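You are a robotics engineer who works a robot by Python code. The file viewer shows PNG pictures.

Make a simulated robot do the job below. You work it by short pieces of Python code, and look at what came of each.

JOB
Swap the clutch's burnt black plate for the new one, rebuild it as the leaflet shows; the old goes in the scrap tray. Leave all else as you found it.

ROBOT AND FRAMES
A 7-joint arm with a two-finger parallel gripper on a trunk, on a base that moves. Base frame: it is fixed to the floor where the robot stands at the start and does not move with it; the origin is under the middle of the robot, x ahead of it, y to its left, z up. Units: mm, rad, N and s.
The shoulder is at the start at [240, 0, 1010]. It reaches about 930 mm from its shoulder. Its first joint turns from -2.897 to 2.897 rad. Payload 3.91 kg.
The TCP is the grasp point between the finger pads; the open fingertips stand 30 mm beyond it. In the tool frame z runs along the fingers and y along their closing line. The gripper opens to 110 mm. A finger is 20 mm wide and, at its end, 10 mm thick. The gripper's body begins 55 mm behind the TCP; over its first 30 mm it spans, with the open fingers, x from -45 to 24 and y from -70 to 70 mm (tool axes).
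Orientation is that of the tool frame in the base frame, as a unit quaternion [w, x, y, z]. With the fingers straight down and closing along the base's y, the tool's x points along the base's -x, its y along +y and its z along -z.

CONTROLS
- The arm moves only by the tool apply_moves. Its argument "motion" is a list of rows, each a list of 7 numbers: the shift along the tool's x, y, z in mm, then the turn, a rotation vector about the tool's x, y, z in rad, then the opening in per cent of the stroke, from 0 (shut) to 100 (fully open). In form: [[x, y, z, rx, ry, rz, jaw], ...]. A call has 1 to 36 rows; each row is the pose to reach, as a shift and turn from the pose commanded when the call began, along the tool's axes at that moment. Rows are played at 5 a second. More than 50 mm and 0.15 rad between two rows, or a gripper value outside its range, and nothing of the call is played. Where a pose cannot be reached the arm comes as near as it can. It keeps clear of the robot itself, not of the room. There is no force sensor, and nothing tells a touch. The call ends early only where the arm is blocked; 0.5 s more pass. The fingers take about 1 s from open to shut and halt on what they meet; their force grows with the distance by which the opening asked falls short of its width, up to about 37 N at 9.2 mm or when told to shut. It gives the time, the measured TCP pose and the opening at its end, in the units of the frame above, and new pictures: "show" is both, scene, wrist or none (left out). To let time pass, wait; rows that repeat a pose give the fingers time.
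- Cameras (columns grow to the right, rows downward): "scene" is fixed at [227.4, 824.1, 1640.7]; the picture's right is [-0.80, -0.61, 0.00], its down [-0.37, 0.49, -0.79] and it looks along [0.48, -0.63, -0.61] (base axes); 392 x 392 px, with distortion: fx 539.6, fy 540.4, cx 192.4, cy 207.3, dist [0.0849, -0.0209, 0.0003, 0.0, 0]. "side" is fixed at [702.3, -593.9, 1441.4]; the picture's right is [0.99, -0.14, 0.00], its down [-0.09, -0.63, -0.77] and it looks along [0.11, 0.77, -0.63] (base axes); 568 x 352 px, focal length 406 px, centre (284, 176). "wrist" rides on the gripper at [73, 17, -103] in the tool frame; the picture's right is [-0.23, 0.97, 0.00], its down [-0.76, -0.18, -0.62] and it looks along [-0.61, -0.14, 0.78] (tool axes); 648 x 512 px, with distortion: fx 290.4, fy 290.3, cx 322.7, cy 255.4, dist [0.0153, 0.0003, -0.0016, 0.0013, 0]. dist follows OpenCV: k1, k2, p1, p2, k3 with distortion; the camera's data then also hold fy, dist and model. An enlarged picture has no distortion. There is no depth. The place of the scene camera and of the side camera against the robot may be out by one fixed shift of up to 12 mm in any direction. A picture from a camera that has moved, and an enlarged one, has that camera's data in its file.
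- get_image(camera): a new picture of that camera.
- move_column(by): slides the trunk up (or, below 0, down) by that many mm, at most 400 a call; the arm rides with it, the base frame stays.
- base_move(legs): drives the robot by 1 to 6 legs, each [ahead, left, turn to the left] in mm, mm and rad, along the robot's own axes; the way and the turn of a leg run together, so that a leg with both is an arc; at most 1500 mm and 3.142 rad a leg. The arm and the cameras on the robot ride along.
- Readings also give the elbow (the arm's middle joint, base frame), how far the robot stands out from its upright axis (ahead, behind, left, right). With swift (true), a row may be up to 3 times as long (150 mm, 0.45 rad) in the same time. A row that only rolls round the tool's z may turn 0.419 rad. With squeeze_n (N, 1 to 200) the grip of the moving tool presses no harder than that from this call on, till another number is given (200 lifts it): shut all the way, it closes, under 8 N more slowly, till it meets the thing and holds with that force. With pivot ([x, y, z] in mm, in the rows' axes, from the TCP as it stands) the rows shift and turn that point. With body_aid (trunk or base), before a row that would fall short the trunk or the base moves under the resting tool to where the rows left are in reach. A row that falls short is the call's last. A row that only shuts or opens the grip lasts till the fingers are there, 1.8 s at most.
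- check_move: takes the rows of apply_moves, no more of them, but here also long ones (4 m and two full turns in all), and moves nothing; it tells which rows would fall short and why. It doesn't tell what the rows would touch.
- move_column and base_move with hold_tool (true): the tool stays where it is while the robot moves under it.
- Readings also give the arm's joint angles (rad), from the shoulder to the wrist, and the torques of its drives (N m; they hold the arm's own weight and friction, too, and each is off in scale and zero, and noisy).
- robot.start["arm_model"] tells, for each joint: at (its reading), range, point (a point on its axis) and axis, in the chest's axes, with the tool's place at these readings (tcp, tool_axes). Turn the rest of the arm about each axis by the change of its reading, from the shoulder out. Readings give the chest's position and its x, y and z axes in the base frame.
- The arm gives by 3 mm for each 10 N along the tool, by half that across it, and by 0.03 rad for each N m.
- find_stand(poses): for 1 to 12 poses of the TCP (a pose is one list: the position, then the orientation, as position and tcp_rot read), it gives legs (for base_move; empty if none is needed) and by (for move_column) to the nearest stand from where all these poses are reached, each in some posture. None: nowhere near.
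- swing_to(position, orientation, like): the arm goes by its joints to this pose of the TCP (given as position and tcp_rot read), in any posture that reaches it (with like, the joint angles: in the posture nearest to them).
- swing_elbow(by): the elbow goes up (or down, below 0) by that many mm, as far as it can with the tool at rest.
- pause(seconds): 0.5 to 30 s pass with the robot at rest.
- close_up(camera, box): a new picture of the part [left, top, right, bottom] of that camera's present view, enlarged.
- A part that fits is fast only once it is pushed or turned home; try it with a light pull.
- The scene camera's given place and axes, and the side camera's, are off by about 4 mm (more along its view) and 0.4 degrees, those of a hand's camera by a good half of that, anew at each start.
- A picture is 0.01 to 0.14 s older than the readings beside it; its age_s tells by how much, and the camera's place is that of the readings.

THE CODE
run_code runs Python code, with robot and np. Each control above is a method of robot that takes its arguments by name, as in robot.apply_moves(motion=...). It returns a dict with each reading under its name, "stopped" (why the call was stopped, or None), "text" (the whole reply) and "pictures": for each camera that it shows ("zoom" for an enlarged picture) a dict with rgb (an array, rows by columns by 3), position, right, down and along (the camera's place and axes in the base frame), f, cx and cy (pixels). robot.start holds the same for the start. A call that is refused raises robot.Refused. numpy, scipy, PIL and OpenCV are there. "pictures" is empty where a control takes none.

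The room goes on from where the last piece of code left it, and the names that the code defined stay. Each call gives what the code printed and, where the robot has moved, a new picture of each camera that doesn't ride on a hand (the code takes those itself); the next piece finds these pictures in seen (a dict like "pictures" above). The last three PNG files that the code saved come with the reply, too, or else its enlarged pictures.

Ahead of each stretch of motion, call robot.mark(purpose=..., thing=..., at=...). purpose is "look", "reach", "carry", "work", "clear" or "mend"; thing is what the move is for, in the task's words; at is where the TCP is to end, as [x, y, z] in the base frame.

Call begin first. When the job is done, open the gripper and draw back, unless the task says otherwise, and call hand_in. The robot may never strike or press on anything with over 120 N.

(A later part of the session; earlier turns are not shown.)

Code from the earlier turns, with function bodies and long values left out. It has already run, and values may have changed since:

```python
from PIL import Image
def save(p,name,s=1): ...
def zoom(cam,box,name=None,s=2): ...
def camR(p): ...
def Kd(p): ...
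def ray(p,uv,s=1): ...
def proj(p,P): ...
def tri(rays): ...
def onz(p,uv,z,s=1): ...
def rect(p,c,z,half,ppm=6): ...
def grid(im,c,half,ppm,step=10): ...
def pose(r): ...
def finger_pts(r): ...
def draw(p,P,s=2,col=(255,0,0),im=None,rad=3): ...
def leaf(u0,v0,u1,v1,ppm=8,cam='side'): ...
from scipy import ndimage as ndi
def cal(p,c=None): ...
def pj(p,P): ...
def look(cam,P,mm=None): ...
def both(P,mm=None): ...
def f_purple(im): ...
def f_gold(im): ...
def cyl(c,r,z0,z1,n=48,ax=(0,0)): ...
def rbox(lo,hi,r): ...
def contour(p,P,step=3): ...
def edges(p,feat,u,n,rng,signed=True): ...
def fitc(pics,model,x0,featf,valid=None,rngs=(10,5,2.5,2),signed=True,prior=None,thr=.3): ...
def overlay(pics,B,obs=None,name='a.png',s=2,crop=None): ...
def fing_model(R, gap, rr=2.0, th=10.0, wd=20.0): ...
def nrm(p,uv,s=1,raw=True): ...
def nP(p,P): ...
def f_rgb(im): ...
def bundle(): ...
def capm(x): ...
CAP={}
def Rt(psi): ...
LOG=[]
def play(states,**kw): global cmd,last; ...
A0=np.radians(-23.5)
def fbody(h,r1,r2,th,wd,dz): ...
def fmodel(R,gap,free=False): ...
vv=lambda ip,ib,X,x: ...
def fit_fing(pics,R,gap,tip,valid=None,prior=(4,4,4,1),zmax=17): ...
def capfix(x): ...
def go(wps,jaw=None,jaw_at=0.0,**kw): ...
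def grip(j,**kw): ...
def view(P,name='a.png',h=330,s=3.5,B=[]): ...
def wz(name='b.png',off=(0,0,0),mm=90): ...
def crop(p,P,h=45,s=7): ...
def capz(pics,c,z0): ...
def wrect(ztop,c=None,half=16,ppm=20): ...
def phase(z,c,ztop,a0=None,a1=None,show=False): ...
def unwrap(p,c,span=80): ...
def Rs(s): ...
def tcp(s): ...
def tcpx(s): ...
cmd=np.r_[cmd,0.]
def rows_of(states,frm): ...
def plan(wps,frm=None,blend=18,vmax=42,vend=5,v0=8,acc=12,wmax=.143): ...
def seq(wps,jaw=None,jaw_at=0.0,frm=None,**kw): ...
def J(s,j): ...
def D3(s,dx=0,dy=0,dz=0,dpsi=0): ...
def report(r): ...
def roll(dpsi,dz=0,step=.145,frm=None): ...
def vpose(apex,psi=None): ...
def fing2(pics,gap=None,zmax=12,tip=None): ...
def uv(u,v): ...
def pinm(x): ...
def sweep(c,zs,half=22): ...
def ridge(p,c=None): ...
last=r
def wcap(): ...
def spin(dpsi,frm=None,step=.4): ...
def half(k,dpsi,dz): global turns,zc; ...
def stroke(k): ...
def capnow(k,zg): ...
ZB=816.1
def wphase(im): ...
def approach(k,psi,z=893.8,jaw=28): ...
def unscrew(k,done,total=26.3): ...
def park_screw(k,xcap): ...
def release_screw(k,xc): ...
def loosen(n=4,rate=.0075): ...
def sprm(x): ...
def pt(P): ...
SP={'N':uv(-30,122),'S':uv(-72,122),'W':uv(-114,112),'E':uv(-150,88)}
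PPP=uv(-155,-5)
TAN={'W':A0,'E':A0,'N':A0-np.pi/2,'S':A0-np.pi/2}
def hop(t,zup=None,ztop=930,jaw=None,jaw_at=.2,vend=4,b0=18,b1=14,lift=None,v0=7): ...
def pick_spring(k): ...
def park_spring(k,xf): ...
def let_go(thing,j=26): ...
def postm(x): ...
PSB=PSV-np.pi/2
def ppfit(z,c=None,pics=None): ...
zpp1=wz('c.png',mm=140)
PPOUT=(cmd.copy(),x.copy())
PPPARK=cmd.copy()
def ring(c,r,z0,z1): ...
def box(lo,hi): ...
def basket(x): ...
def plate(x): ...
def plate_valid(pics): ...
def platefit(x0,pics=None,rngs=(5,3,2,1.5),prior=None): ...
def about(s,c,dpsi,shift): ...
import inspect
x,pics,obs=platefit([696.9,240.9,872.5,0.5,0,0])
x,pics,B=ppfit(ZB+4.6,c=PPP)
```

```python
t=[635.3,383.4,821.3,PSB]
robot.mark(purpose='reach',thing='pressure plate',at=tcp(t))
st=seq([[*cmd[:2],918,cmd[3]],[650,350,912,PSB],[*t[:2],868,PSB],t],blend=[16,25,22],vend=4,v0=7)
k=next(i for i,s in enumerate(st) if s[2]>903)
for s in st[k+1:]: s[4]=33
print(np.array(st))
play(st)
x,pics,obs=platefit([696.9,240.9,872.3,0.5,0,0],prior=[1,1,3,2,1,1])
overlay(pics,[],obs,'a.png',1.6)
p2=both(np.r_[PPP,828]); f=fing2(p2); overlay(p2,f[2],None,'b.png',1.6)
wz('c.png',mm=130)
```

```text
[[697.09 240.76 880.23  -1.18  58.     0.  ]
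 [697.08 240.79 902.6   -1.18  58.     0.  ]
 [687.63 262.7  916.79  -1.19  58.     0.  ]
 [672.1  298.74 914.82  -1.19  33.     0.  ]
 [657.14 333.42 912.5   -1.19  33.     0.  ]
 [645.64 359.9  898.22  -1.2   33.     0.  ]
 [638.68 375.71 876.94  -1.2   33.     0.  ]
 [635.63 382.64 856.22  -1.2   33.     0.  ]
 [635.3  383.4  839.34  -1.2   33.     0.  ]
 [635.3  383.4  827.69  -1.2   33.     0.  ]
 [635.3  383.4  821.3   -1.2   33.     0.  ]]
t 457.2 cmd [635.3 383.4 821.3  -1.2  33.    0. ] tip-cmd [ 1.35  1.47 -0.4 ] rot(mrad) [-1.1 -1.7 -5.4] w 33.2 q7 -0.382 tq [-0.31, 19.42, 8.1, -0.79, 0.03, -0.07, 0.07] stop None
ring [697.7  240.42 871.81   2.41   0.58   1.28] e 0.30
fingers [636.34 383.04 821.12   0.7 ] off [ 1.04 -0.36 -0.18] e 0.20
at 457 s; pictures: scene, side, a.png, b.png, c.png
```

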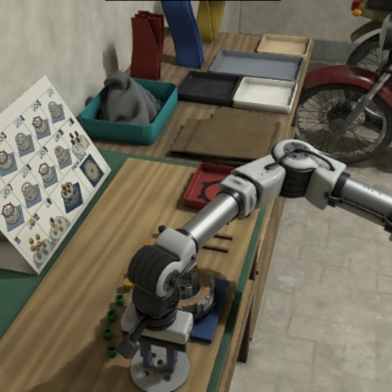

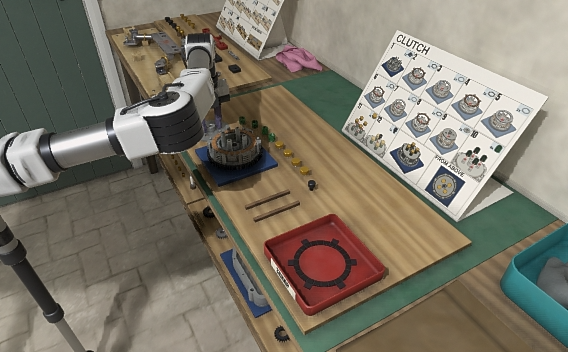

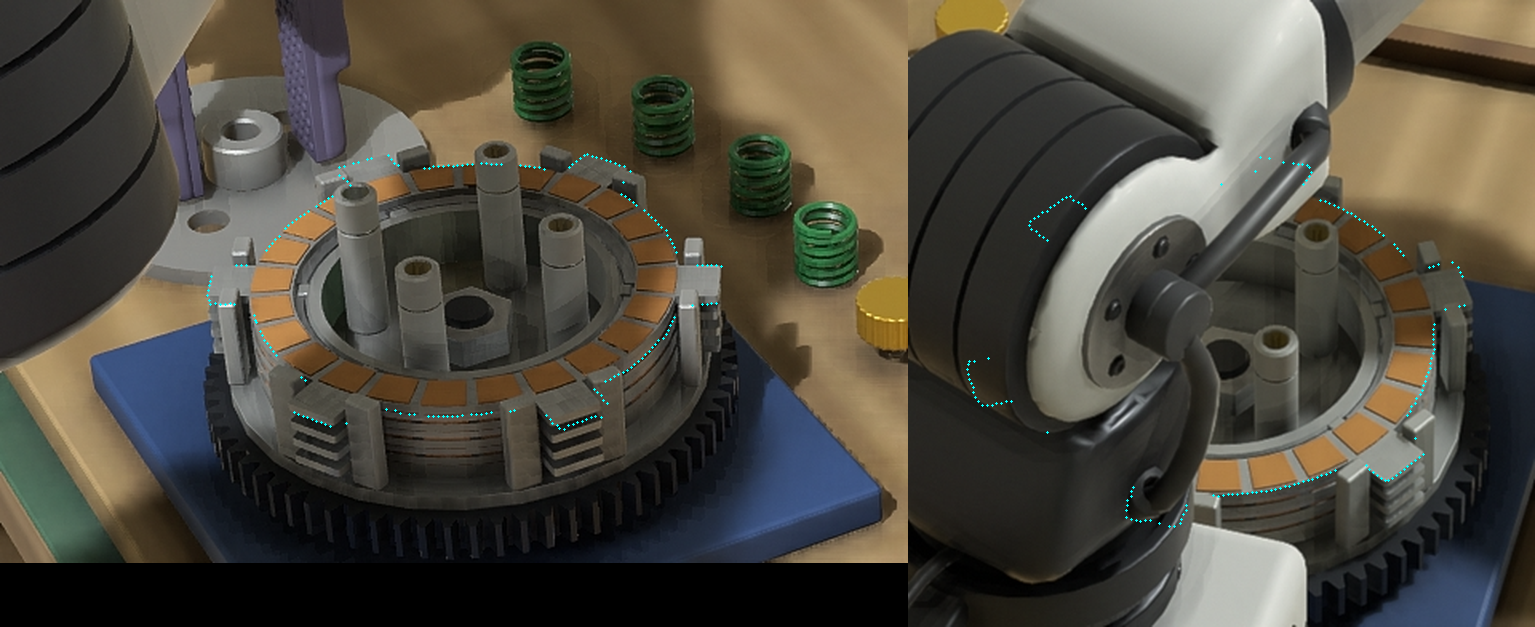

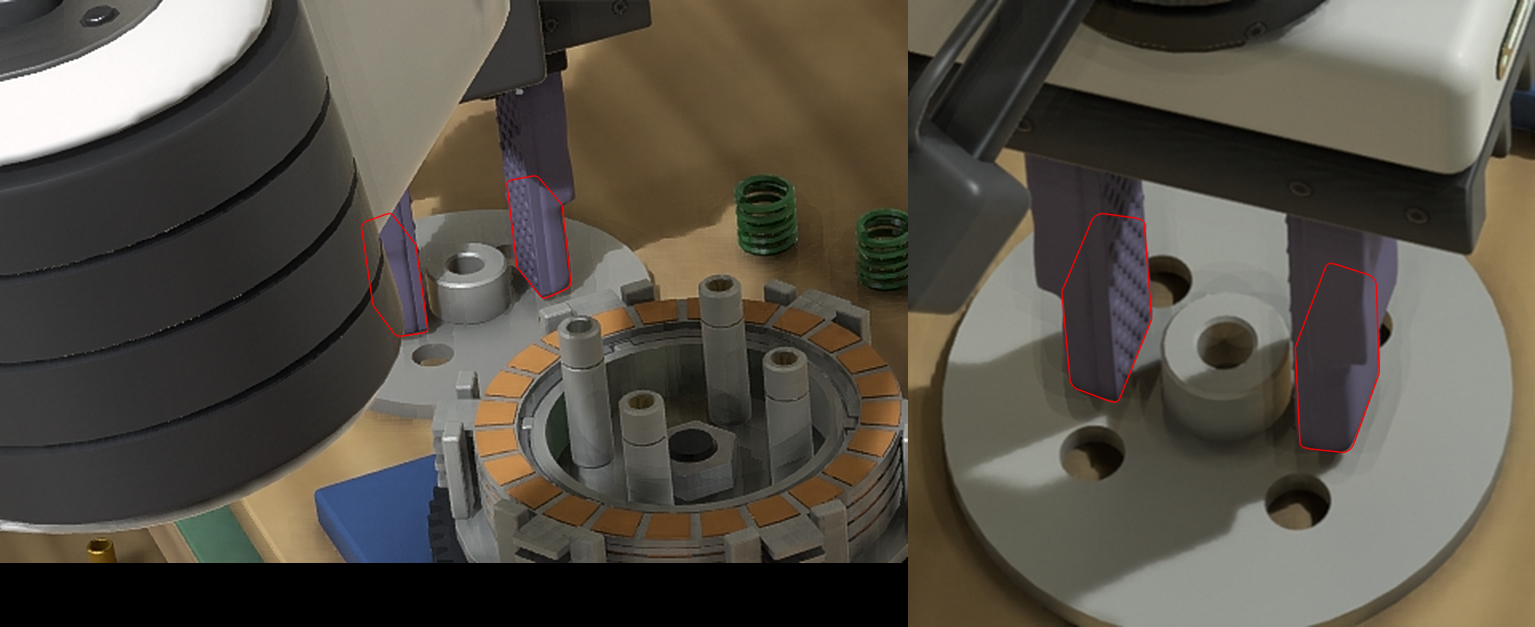

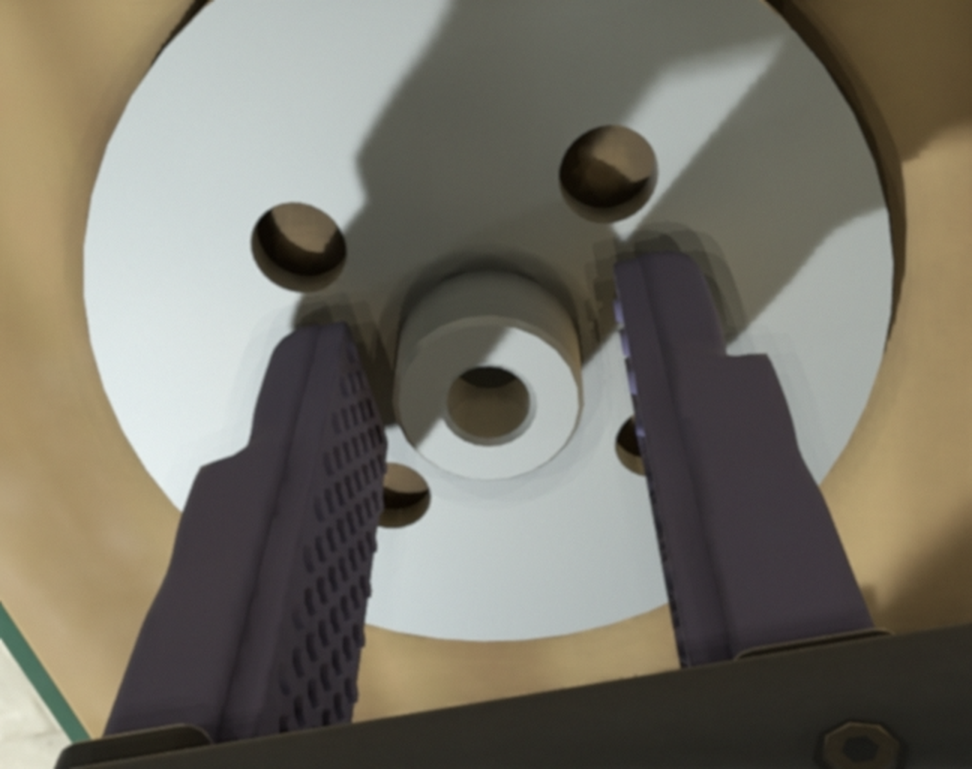

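```python
robot.mark(purpose='reach',thing='pressure plate',at=tcp(cmd))
play([J(cmd,0)],squeeze_n=200)
t=[696.84,241.37,902.3,PSB]
robot.mark(purpose='carry',thing='pressure plate',at=tcp(t))
st=seq([[*cmd[:2],915,PSB],[*t[:2],915,PSB],t],blend=[24,12],vend=3,v0=6,vmax=36,acc=9)
print(np.array(st))
play(st)
x,pics,B=ppfit(901.5)
overlay(pics,B,None,'a.png',1.6)
z=wz('c.png',mm=130); save(zpp1,'b.png',1.5)
```

```text
t 457.9 cmd [635.3 383.4 821.3  -1.2   0.    0. ] tip-cmd [ 1.35  1.47 -0.7 ] rot(mrad) [-1.1 -1.7 -5.4] w 23.3 q7 -0.382 tq [-0.13, 18.96, 8.03, -1.18, -0.04, -0.06, 0.07] stop None
[[635.3  383.4  831.39  -1.2    0.     0.  ]
 [635.3  383.4  849.97  -1.2    0.     0.  ]
 [635.3  383.4  877.06  -1.2    0.     0.  ]
 [637.93 377.32 909.52  -1.2    0.     0.  ]
 [651.09 346.96 915.    -1.2    0.     0.  ]
 [663.23 318.93 915.    -1.2    0.     0.  ]
 [673.69 294.8  915.    -1.2    0.     0.  ]
 [682.46 274.56 915.    -1.2    0.     0.  ]
 [689.53 258.23 915.    -1.2    0.     0.  ]
 [694.89 245.87 914.17  -1.2    0.     0.  ]
 [696.84 241.37 907.35  -1.2    0.     0.  ]
 [696.84 241.37 902.3   -1.2    0.     0.  ]]
t 460.7 cmd [696.84 241.37 902.3   -1.2    0.     0.  ] tip-cmd [ 0.31  2.   -1.2 ] rot(mrad) [-1.1 -1.7 -2.6] w 23.3 q7 -0.614 tq [-0.17, 18.71, 8.1, -1.12, 0.18, 0.01, 0.08] stop None
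plate [697.55 241.33 901.06  -0.02  -0.16] e 0.24
at 461 s; pictures: scene, side, a.png, c.png, b.png
```

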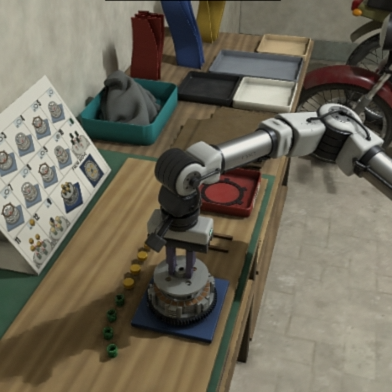

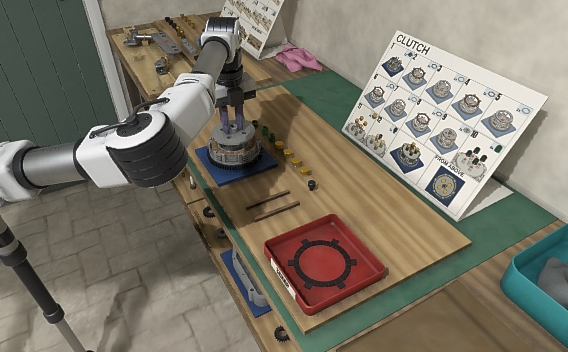

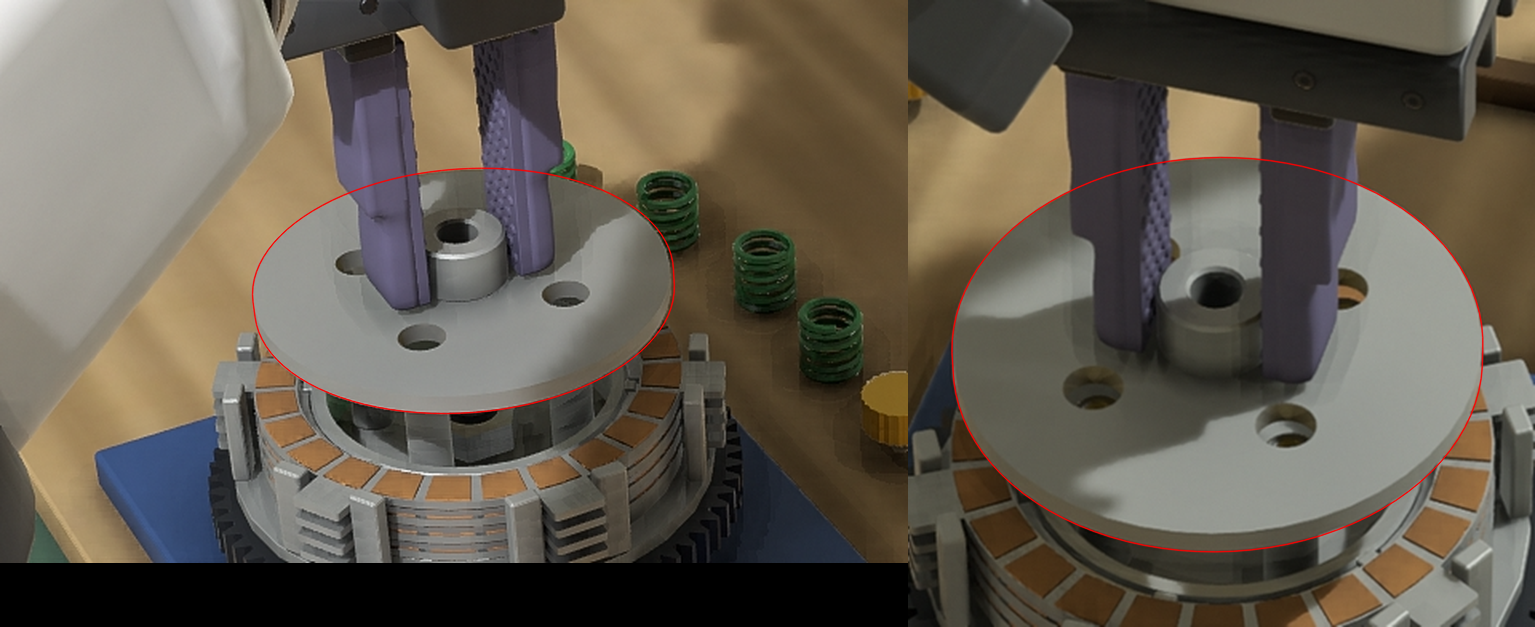

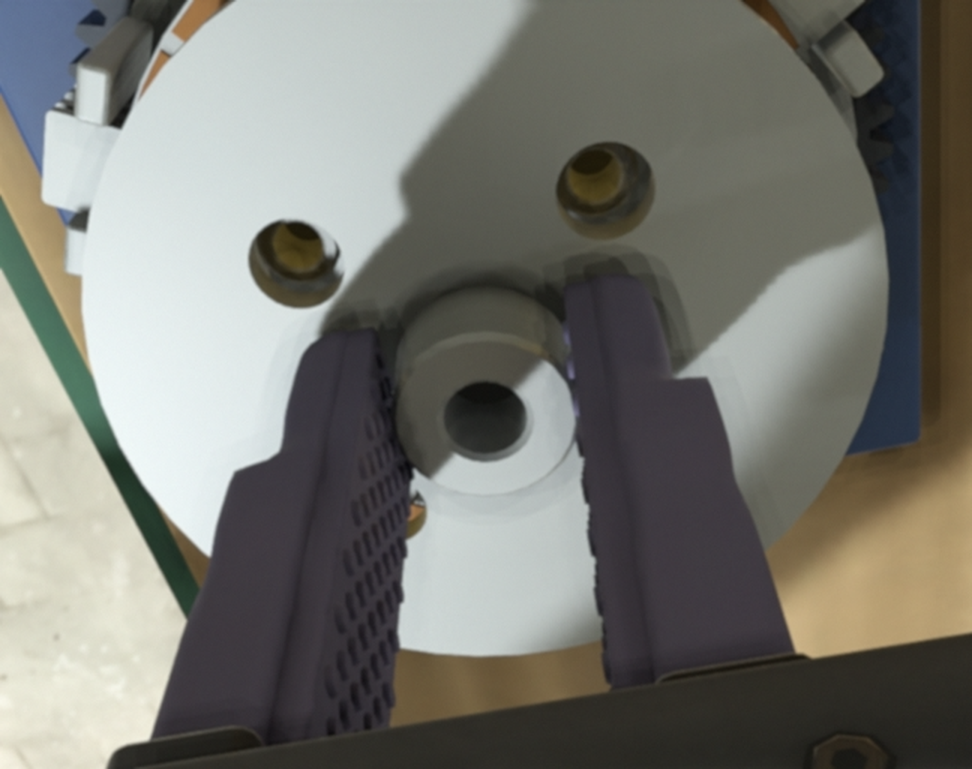

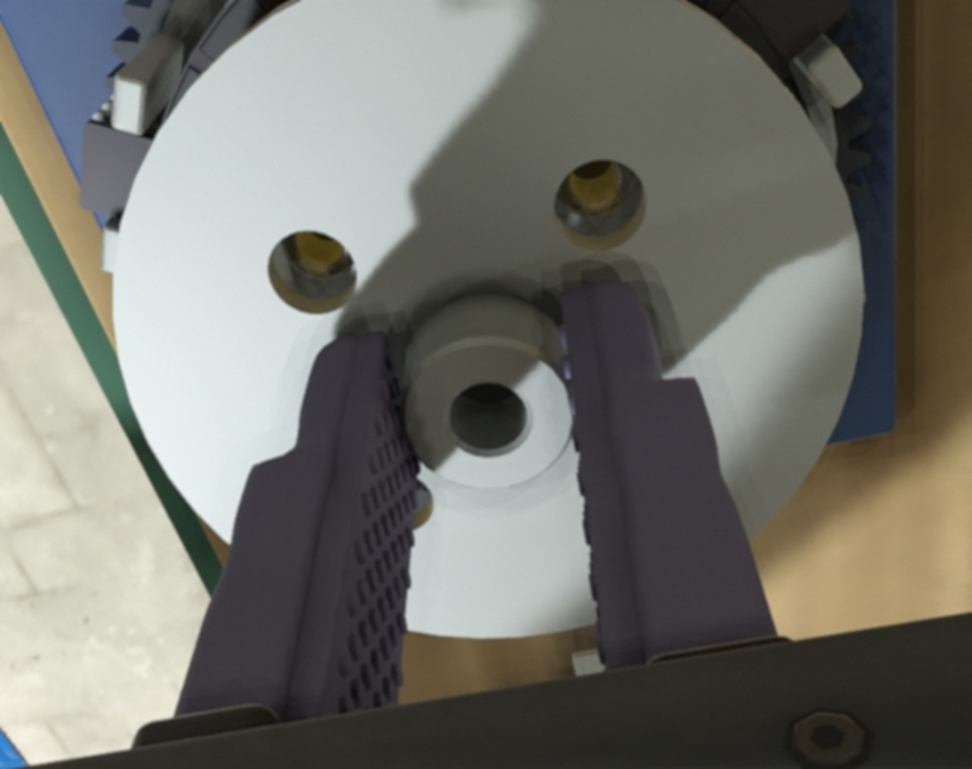

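```python
KS=['E','N','W','S']
PC=np.mean([CAP[k][:2] for k in KS],0); print(PC,[ (round(float(np.linalg.norm(CAP[k][:2]-PC)),2),round(float(np.arctan2(*(CAP[k][:2]-PC)[::-1])-A0-i*np.pi/2+np.pi)%(2*np.pi)-np.pi,4)) for i,k in enumerate(KS)])
def circ(c,r,n=48): a=np.arange(n)*2*np.pi/n; return np.c_[c[0]+r*np.cos(a),c[1]+r*np.sin(a),np.full(n,c[2])]
def ppm(x):
    out=[circ([x[0]+28*np.cos(A0+x[3]*.01+i*np.pi/2),x[1]+28*np.sin(A0+x[3]*.01+i*np.pi/2),x[2]],6.05) for i in range(4)]
    return out+[cyl(x[:3],53.03,-4.6,0,n=96)]
def holefit(x0,pics=None):
    pics=both(np.array(x0[:3])) if pics is None else pics
    msk=[ndi.binary_dilation(ndi.gaussian_filter(f_purple(p['rgb']),1)>.06,iterations=3) for p in pics]
    def v(ip,ib,X,x):
        u=np.round(pj(pics[ip],X)).astype(int); H,W=msk[ip].shape
        return ~msk[ip][np.clip(u[:,1],0,H-1),np.clip(u[:,0],0,W-1)]
    x,obs,e=fitc(pics,ppm,x0,f_rgb,v,rngs=(3,2,1.5),signed=False,thr=.2); print('holes',x,'e %.2f'%e); return x,pics,obs
x,pics,obs=holefit([697.55,241.33,901.06,0])
for p in pics: holefit(x,[p])
overlay(pics,ppm(x),None,'a.png',4,(x[:3],400))
```

```text
[696.89 240.92] [(27.8, 0.0037), (27.88, -0.0071), (27.82, 0.0012), (27.95, -0.0066)]
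holes [697.39 241.39 901.07   0.51] e 0.26
holes [697.14 244.57 898.89   0.88] e 0.23
holes [696.86 242.13 902.03   0.62] e 0.03
at 461 s; pictures: a.png
```

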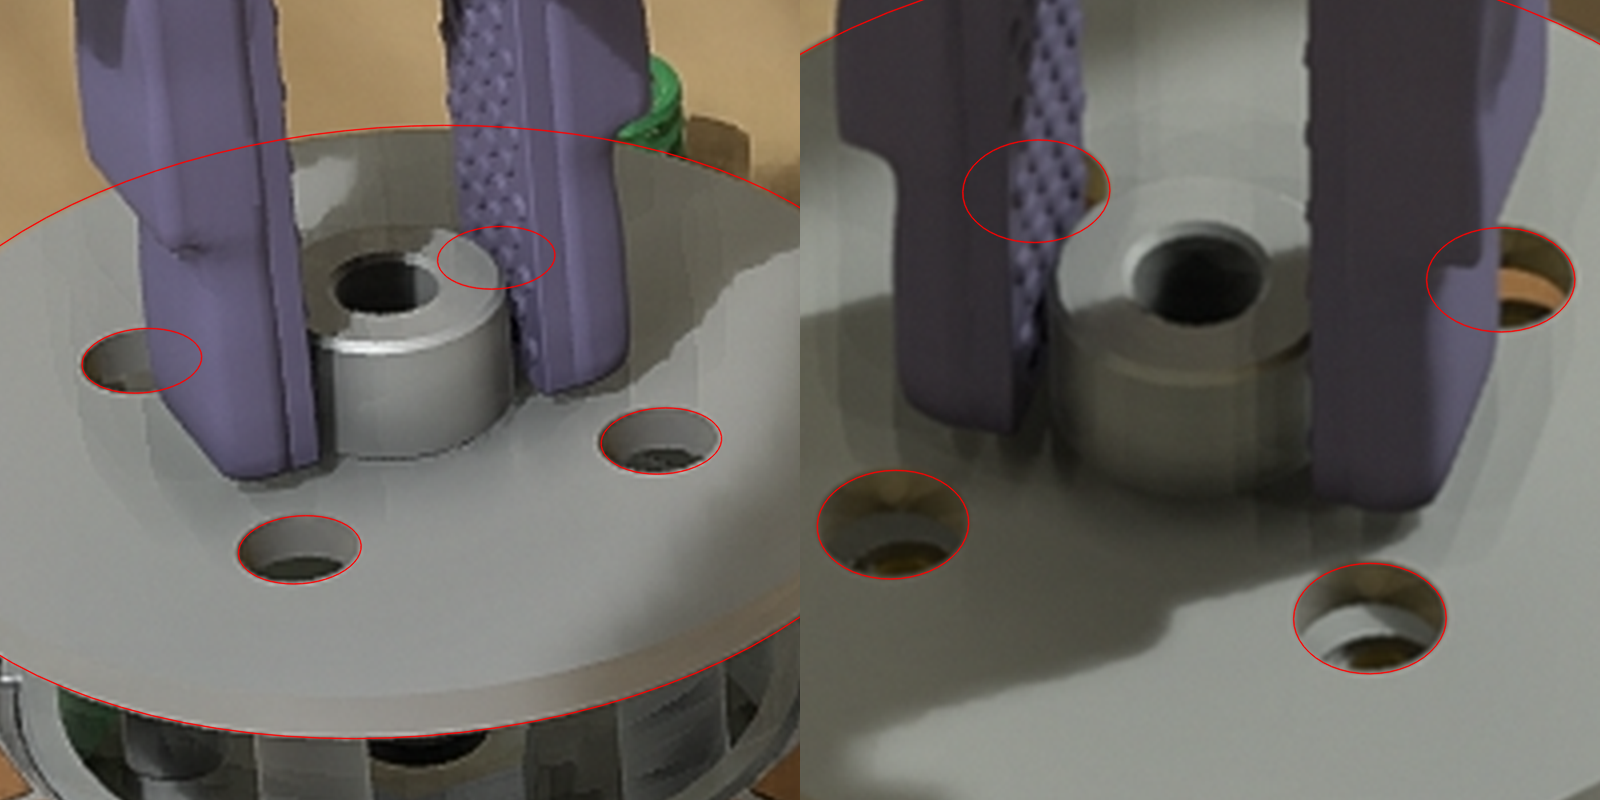

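```python
def postm(x): return [cyl(np.array([x[0]+28*np.cos(A0+x[3]*.01+i*np.pi/2),x[1]+28*np.sin(A0+x[3]*.01+i*np.pi/2),x[2]]),5.6,-9,0,n=48) for i in range(4)]
xx,oo,ee=fitc([p2[0]],postm,[696.89,240.92,893.5,0],f_rgb,None,rngs=(3,2,1.5),signed=False,thr=.2,prior=[3,3,.05,3]); print('posts(side)',xx,ee)
t=D3(cmd,-.5,-.55,-2,-.006)
robot.mark(purpose='carry',thing='pressure plate',at=tcp(D3(t,dz=-22)))
play([D3(t,dz=.8),t])
x,pics,obs=holefit([696.9,240.8,899,0]); ppfit(899,pics=pics)
z=wz('c.png',mm=100)
```

```text
posts(side) [696.51 240.31 893.5    0.55] 0.25874959787201557
t 461.4 cmd [696.34 240.82 900.3   -1.2    0.     0.  ] tip-cmd [ 0.51  0.85 -1.2 ] rot(mrad) [-1.1 -1.6  0.6] w 23.3 q7 -0.613 tq [-0.89, 17.79, 7.62, -1.76, 0.03, -0.05, 0.03] stop None
holes [696.64 240.64 899.26   0.34] e 0.25
plate [696.64 240.63 899.22   0.    -0.07] e 0.25
at 461 s; pictures: scene, side, c.png
```

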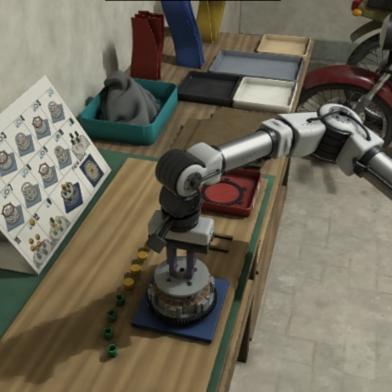

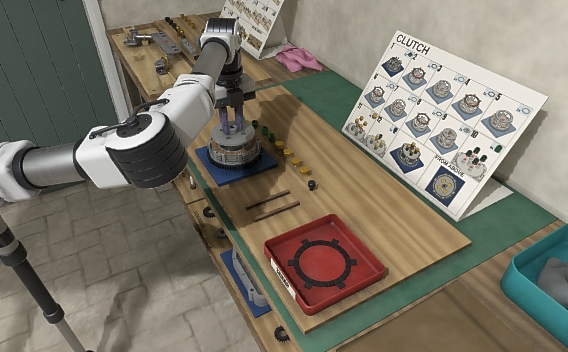

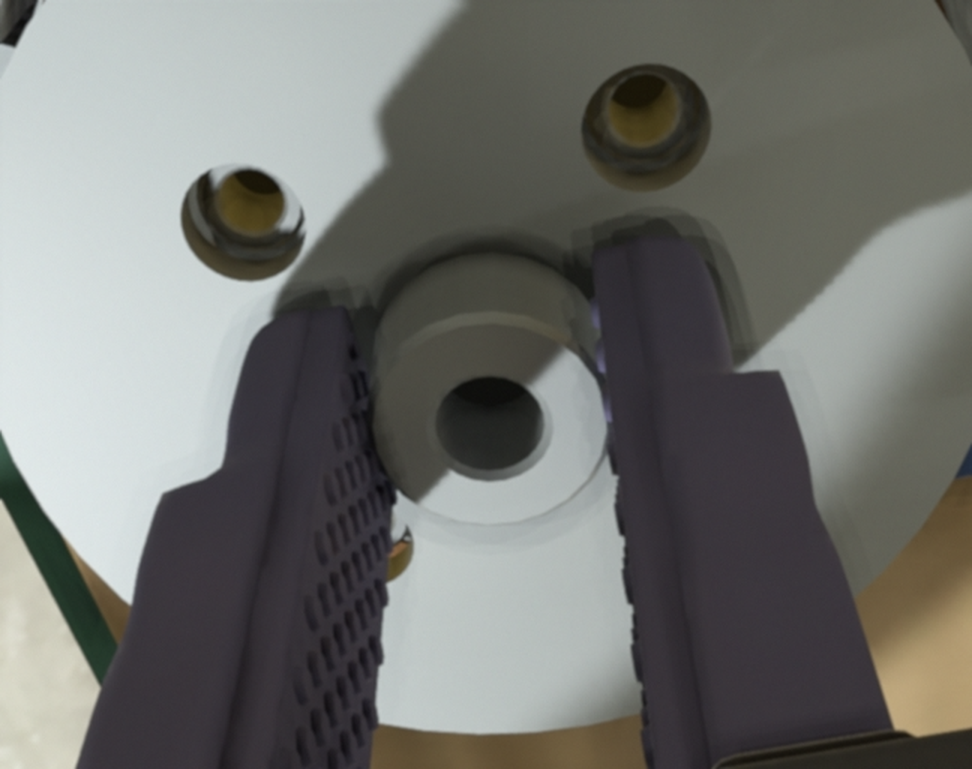

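```python
play([D3(cmd,dx=.1,dz=-z) for z in (1,2,3.5,5,7)])
x,pics,B=ppfit(892.3); overlay(pics,B,None,'a.png',1.6)
```

```text
t 462.7 cmd [696.44 240.82 893.3   -1.2    0.     0.  ] tip-cmd [ 0.31  0.95 -1.  ] rot(mrad) [-1.1 -1.6  0.6] w 23.3 q7 -0.611 tq [0.12, 18.17, 8.27, -1.31, -0.03, -0.05, 0.1] stop None
plate [697.23 240.26 892.76  -0.07  -0.1 ] e 0.25
at 463 s; pictures: scene, side, a.png
```

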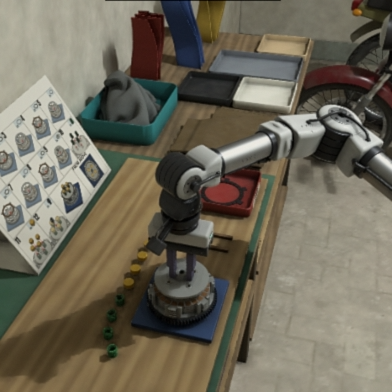

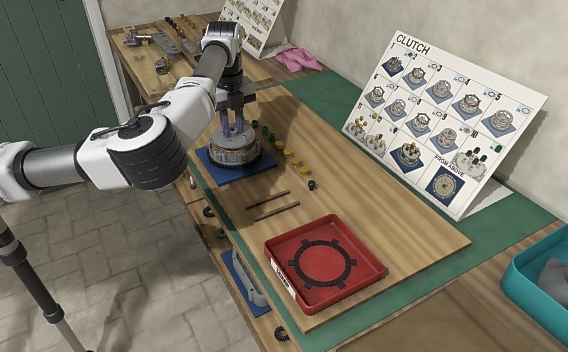

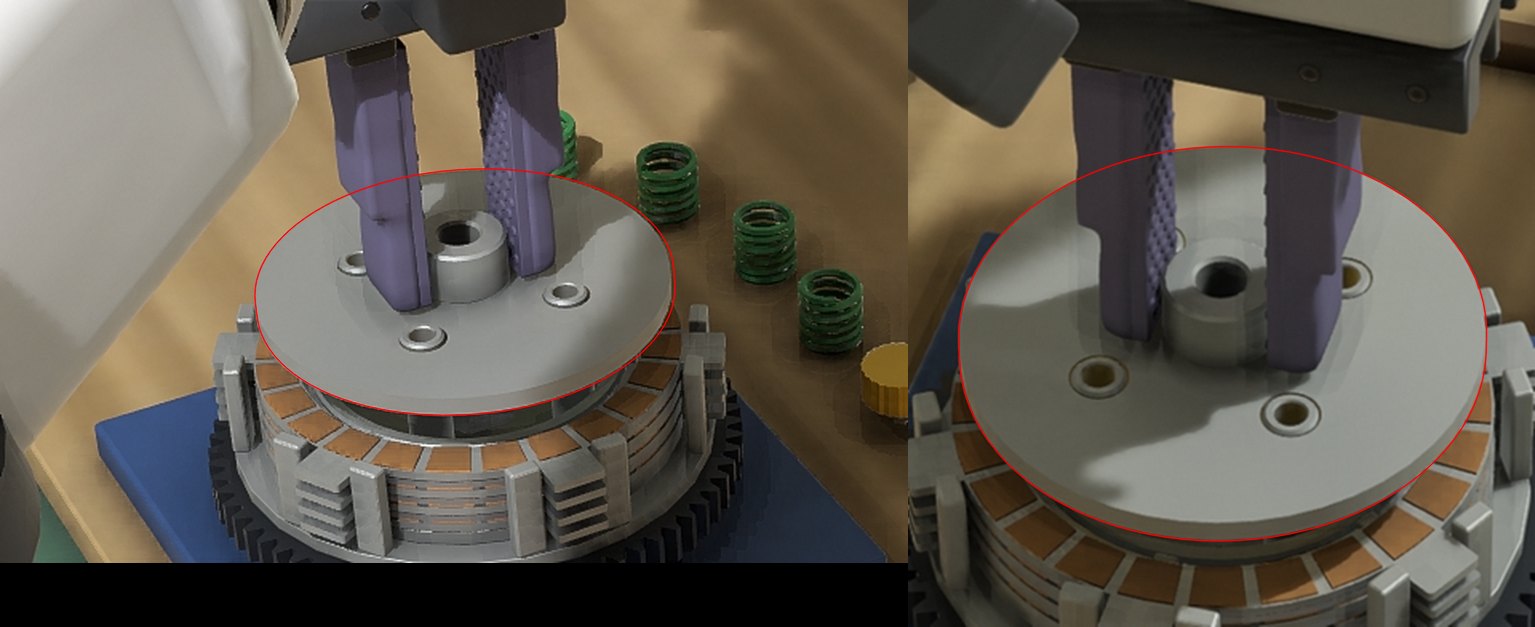

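```python
play([D3(cmd,dx=-.15,dy=.3,dz=-z) for z in (1.5,3.2,5,7,9)])
x,pics,B=ppfit(883.7)
```

```text
t 464.1 cmd [696.29 241.12 884.3   -1.2    0.     0.  ] tip-cmd [-0.24  0.95 -1.3 ] rot(mrad) [-1.1 -1.6  0.6] w 23.3 q7 -0.606 tq [-0.7, 18.05, 7.93, -1.81, -0.07, -0.02, 0.03] stop None
plate [696.57 240.42 883.81  -0.02  -0.15] e 0.24
at 464 s; pictures: scene, side, 724_zoom.png, 725_zoom.png
```

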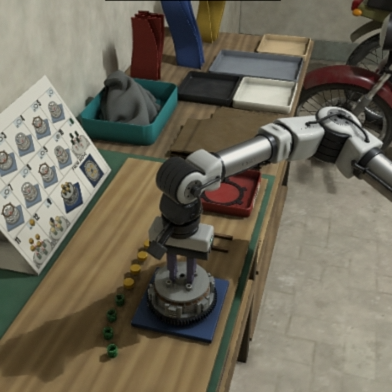

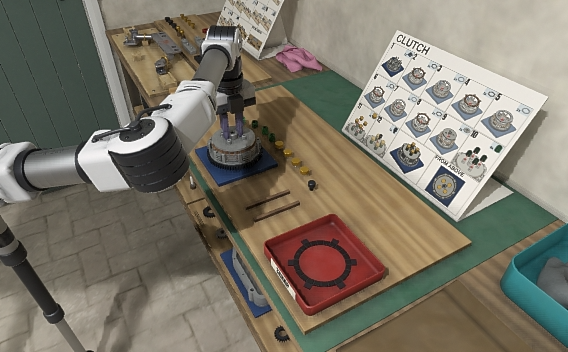

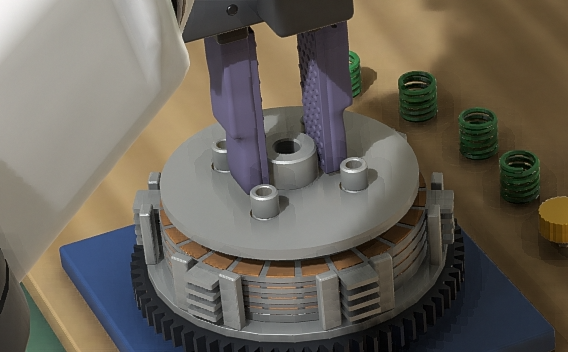

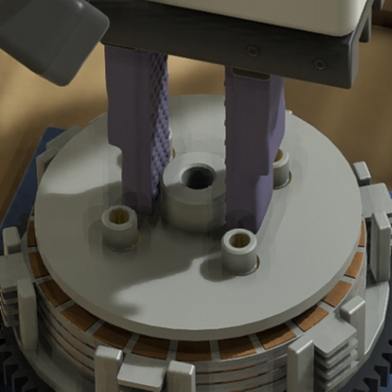

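```python
play([D3(cmd,dx=.2,dy=.2,dz=-z) for z in (2.5,4.8,6.3,7.4)])
x,pics,B=ppfit(876.9)
print(SP,TAN,CAP)
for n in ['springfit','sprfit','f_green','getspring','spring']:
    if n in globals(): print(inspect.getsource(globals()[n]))
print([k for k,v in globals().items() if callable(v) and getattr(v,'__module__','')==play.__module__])
for i in range(95,136): c,r=LOG[i]; print(i,c,r['time_s'],r['gripper_width'],r['joint angles'][6])
```

```text
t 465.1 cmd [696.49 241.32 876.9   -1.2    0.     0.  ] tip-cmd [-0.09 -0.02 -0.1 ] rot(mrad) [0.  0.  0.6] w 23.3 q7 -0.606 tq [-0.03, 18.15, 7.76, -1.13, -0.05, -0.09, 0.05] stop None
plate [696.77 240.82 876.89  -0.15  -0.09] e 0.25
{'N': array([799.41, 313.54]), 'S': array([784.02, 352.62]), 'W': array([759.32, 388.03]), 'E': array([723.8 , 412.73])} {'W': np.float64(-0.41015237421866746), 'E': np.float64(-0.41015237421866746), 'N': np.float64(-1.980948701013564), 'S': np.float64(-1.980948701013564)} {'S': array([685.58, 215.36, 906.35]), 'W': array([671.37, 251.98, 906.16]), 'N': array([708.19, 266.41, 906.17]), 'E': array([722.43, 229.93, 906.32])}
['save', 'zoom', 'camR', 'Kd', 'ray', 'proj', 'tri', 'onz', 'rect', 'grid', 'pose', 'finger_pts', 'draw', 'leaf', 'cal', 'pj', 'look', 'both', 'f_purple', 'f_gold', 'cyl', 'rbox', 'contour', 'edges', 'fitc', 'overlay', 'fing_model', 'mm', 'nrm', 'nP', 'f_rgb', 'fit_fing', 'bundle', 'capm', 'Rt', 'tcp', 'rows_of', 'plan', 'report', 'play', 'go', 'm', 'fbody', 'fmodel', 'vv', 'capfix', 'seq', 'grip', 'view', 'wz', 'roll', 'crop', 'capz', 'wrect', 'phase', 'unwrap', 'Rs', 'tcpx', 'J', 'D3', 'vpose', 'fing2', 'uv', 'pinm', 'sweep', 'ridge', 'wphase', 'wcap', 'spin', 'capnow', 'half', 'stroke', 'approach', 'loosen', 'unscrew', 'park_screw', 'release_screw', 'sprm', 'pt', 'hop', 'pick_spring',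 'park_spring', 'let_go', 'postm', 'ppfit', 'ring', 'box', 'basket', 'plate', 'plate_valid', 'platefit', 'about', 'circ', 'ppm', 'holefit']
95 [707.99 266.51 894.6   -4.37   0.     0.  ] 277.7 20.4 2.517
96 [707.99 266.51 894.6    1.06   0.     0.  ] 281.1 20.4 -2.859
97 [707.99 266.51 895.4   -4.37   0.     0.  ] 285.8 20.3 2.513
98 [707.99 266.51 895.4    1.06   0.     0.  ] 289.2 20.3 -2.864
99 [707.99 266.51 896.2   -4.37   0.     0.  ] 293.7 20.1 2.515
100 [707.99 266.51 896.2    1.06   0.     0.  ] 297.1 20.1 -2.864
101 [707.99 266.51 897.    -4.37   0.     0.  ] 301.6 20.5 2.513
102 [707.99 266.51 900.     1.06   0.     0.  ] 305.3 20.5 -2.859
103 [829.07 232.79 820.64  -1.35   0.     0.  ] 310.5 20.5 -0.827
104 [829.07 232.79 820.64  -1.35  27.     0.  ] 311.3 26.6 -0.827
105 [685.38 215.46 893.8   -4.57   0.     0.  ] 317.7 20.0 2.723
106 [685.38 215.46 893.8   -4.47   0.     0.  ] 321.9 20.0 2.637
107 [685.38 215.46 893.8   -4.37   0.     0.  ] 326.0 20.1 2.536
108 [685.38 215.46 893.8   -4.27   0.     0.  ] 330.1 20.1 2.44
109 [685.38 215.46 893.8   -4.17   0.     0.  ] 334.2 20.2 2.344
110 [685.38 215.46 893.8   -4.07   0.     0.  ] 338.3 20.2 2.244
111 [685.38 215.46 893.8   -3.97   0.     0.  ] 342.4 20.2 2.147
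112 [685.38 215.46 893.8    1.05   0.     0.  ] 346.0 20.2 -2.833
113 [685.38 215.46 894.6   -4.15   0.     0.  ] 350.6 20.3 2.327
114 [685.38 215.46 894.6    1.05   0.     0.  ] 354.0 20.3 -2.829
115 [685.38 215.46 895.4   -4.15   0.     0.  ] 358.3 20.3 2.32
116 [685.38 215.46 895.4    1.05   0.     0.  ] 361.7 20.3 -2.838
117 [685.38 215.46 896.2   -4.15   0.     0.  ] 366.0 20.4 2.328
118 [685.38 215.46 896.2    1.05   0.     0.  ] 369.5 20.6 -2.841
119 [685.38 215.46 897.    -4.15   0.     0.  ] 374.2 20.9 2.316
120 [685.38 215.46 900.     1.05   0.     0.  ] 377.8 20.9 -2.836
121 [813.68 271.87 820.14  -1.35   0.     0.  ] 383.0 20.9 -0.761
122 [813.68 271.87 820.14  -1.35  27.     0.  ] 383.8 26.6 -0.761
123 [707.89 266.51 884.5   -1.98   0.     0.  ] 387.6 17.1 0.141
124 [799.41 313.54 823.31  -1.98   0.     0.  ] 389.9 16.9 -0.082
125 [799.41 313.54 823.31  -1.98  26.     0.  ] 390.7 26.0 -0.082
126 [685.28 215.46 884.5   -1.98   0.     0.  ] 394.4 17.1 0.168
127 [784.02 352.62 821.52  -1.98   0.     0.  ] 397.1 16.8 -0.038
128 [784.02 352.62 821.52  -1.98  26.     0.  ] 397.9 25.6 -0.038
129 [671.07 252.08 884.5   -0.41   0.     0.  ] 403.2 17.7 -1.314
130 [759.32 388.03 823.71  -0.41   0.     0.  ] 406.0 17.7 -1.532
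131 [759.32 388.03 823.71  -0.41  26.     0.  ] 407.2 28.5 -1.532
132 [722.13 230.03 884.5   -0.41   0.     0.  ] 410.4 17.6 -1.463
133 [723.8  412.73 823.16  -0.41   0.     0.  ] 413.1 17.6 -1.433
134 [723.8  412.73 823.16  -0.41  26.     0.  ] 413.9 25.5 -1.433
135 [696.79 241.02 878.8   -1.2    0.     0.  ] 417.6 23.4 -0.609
at 465 s; pictures: scene, side, 728_zoom.png, 729_zoom.png
```

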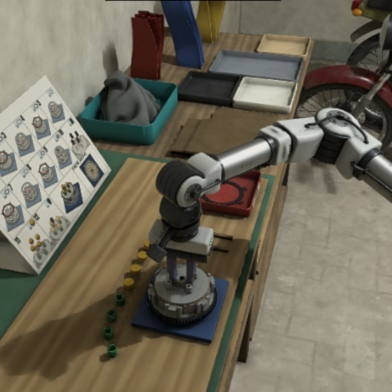

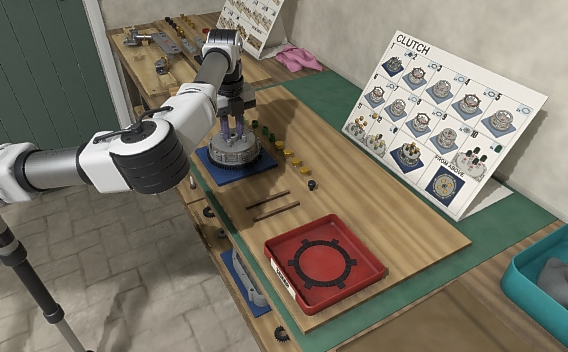

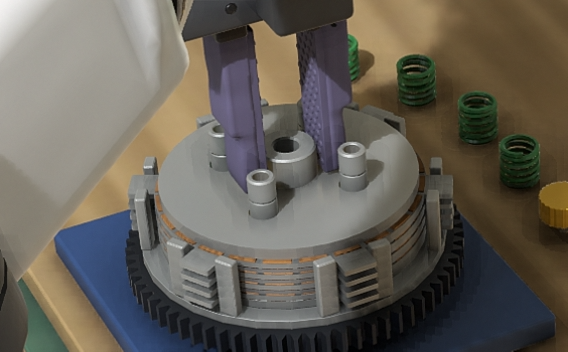

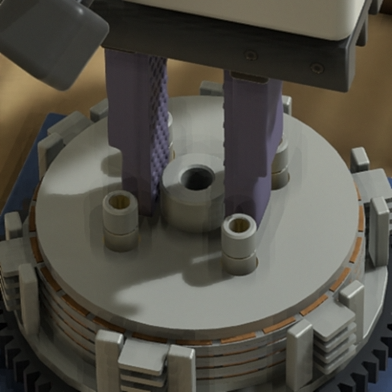

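```python
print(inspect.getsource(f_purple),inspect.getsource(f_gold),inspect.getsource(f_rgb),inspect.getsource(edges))
def f_green(im):
    im=im.astype(float); g=(im[...,1]-im[...,0])/(im.mean(2)+25)
    return ndi.gaussian_filter(ndi.grey_closing(g,size=(5,1)),.7)
def spm(x): return [cyl(x[:3],8.8,.3,19,n=48)]
def sprfit(x0,pics=None,prior=(3,3,2)):
    pics=both(np.array(x0[:3])+[0,0,9]) if pics is None else pics
    msk=[ndi.binary_dilation(ndi.gaussian_filter(f_purple(p['rgb']),1)>.06,iterations=3) for p in pics]
    def v(ip,ib,X,x):
        u=np.round(pj(pics[ip],X)).astype(int); H,W=msk[ip].shape
        return ~msk[ip][np.clip(u[:,1],0,H-1),np.clip(u[:,0],0,W-1)]
    x,obs,e=fitc(pics,spm,x0,f_green,v,rngs=(6,4,2.5),thr=.3,prior=prior); print('spring',x,'e %.2f'%e); return x,pics,obs
ims=[]
SPF={}
for k in 'EWSN':
    x,pics,obs=sprfit([*SP[k],ZB]); SPF[k]=x
    overlay(pics,spm(x),obs,'t.png',3,(x+[0,0,9],150)); ims.append(np.array(Image.open('t.png')))
save(np.vstack([np.hstack(ims[:2]),np.hstack(ims[2:])]),'a.png')
```

```text
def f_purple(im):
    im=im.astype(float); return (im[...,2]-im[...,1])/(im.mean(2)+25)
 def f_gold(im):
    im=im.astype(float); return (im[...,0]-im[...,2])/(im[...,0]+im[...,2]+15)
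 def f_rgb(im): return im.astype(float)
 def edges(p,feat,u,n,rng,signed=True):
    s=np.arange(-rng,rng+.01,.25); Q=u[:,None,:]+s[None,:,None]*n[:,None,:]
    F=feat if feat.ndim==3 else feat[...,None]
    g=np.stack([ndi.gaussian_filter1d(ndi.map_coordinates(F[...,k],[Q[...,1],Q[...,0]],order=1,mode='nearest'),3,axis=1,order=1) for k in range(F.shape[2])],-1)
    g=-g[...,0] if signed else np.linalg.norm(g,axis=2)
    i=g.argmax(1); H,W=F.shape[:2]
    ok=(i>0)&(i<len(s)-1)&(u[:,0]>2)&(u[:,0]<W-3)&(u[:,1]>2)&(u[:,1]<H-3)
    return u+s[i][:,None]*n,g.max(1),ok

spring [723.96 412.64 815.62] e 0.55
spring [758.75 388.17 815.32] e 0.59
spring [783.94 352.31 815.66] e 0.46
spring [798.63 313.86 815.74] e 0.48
at 465 s; pictures: t.png, a.png
```

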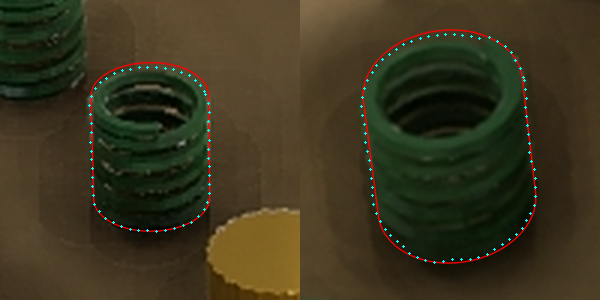

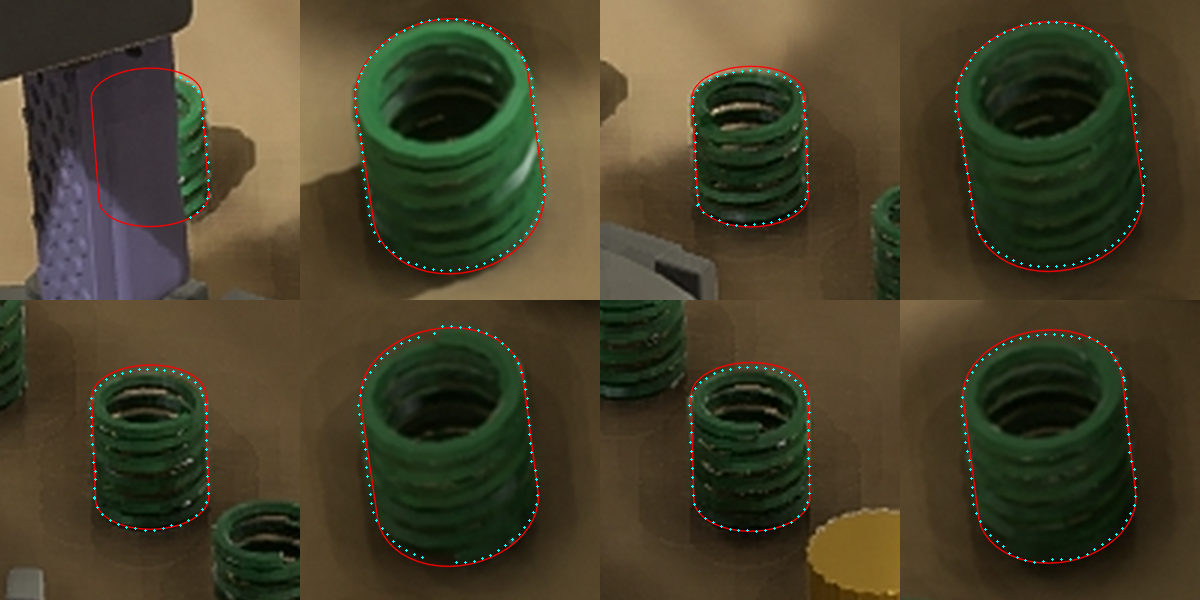

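```python
def get_spring(k,zup=915):
    t=[*(SPF[k][:2]+[-.3,.1]),823.8,TAN[k]]
    robot.mark(purpose='reach',thing='green clutch spring',at=tcp(t))
    st=seq([[*cmd[:2],zup,cmd[3]],[*(cmd[:2]*.35+.65*np.array(t[:2])),zup-2,cmd[3]*.3+.7*t[3]],[*t[:2],868,t[3]],t],blend=[12,30,22],vend=4,v0=7)
    play(st+[J(st[-1],0)],squeeze_n=16)
    pp=both(cmd[:3]); xf,obs,B=fing2(pp); xs,_,obs=sprfit(SPF[k],pp); overlay(pp,B+spm(xs),None,'b.png',3,(cmd[:3],250))
    a=np.array([np.cos(cmd[3]),np.sin(cmd[3])]); off=np.r_[a*(a@(SPF[k][:2]-xf[:2])),ZB-xf[2]]; print('spring bottom from tips',off,'by fit',xs-xf[:3])
    return off
def bring_spring(k,off):
    t=[*(CAP[k][:2]-off[:2]+[-.3,.1]),895.3-off[2],cmd[3]]
    robot.mark(purpose='carry',thing='green clutch spring, onto its post',at=tcp(D3(np.r_[t,0,0],dz=-18.5)))
    st=seq([[*cmd[:2],880,cmd[3]],[*(cmd[:2]*.6+.4*np.array(t[:2])),922,cmd[3]],[*t[:2],920,cmd[3]],t],blend=[25,25,12],vend=3,v0=6)
    play(st); return spring_now(k,off)
def spring_now(k,off):
    pp=both(cmd[:3]); xf,obs,B=fing2(pp); xs,_,obs=sprfit(xf[:3]+off,pp,prior=(1,1,1)); overlay(pp,B+spm(xs),None,'a.png',4,(cmd[:3],350))
    e1=xf[:2]+off[:2]-CAP[k][:2]; e2=xs[:2]-CAP[k][:2]; print('off post: by fingers',e1,'by spring',e2,'bottom',xf[2]+off[2],xs[2]); return e1,e2,xf[2]+off[2]
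let_go('pressure plate',29)
off=get_spring('E')
res=bring_spring('E',off); z=wz('c.png',mm=70)
```

```text
t 465.9 cmd [696.49 241.32 876.9   -1.2   29.     0.  ] tip-cmd [-0.09 -0.02 -0.1 ] rot(mrad) [0.  0.  0.6] w 29.0 q7 -0.606 tq [-0.27, 17.99, 7.5, -1.23, -0.01, -0.03, 0.05] stop None
t 469.8 cmd [723.66 412.74 823.8   -0.41   0.     0.  ] tip-cmd [ 1.88 -1.13 -0.7 ] rot(mrad) [ 0.4  2.  -2.7] w 17.7 q7 -1.438 tq [-0.3, 21.9, 6.99, -0.35, 0.03, 0.0, 0.04] stop None
fingers [724.92 411.91 823.74   0.87] off [ 1.27 -0.83 -0.06] e 0.18
spring [724.23 412.58 815.33] e 0.61
spring bottom from tips [-1.08  0.47 -7.64] by fit [-0.69  0.67 -8.41]
t 472.4 cmd [723.22 229.56 902.94  -0.41   0.     0.  ] tip-cmd [ 0.57 -0.43 -0.84] rot(mrad) [ 0.8  3.9 -2.7] w 17.7 q7 -1.475 tq [-0.94, 18.61, 7.45, -1.02, -0.02, -0.09, 0.09] stop None
fingers [723.23 229.32 902.7    0.28] off [ 0.02 -0.23 -0.24] e 0.22
spring [722.46 230.44 896.04] e 0.23
off post: by fingers [-0.28 -0.13] by spring [0.02 0.52] bottom 895.0634963612252 896.0426591647242
at 472 s; pictures: scene, side, b.png, a.png, c.png
```

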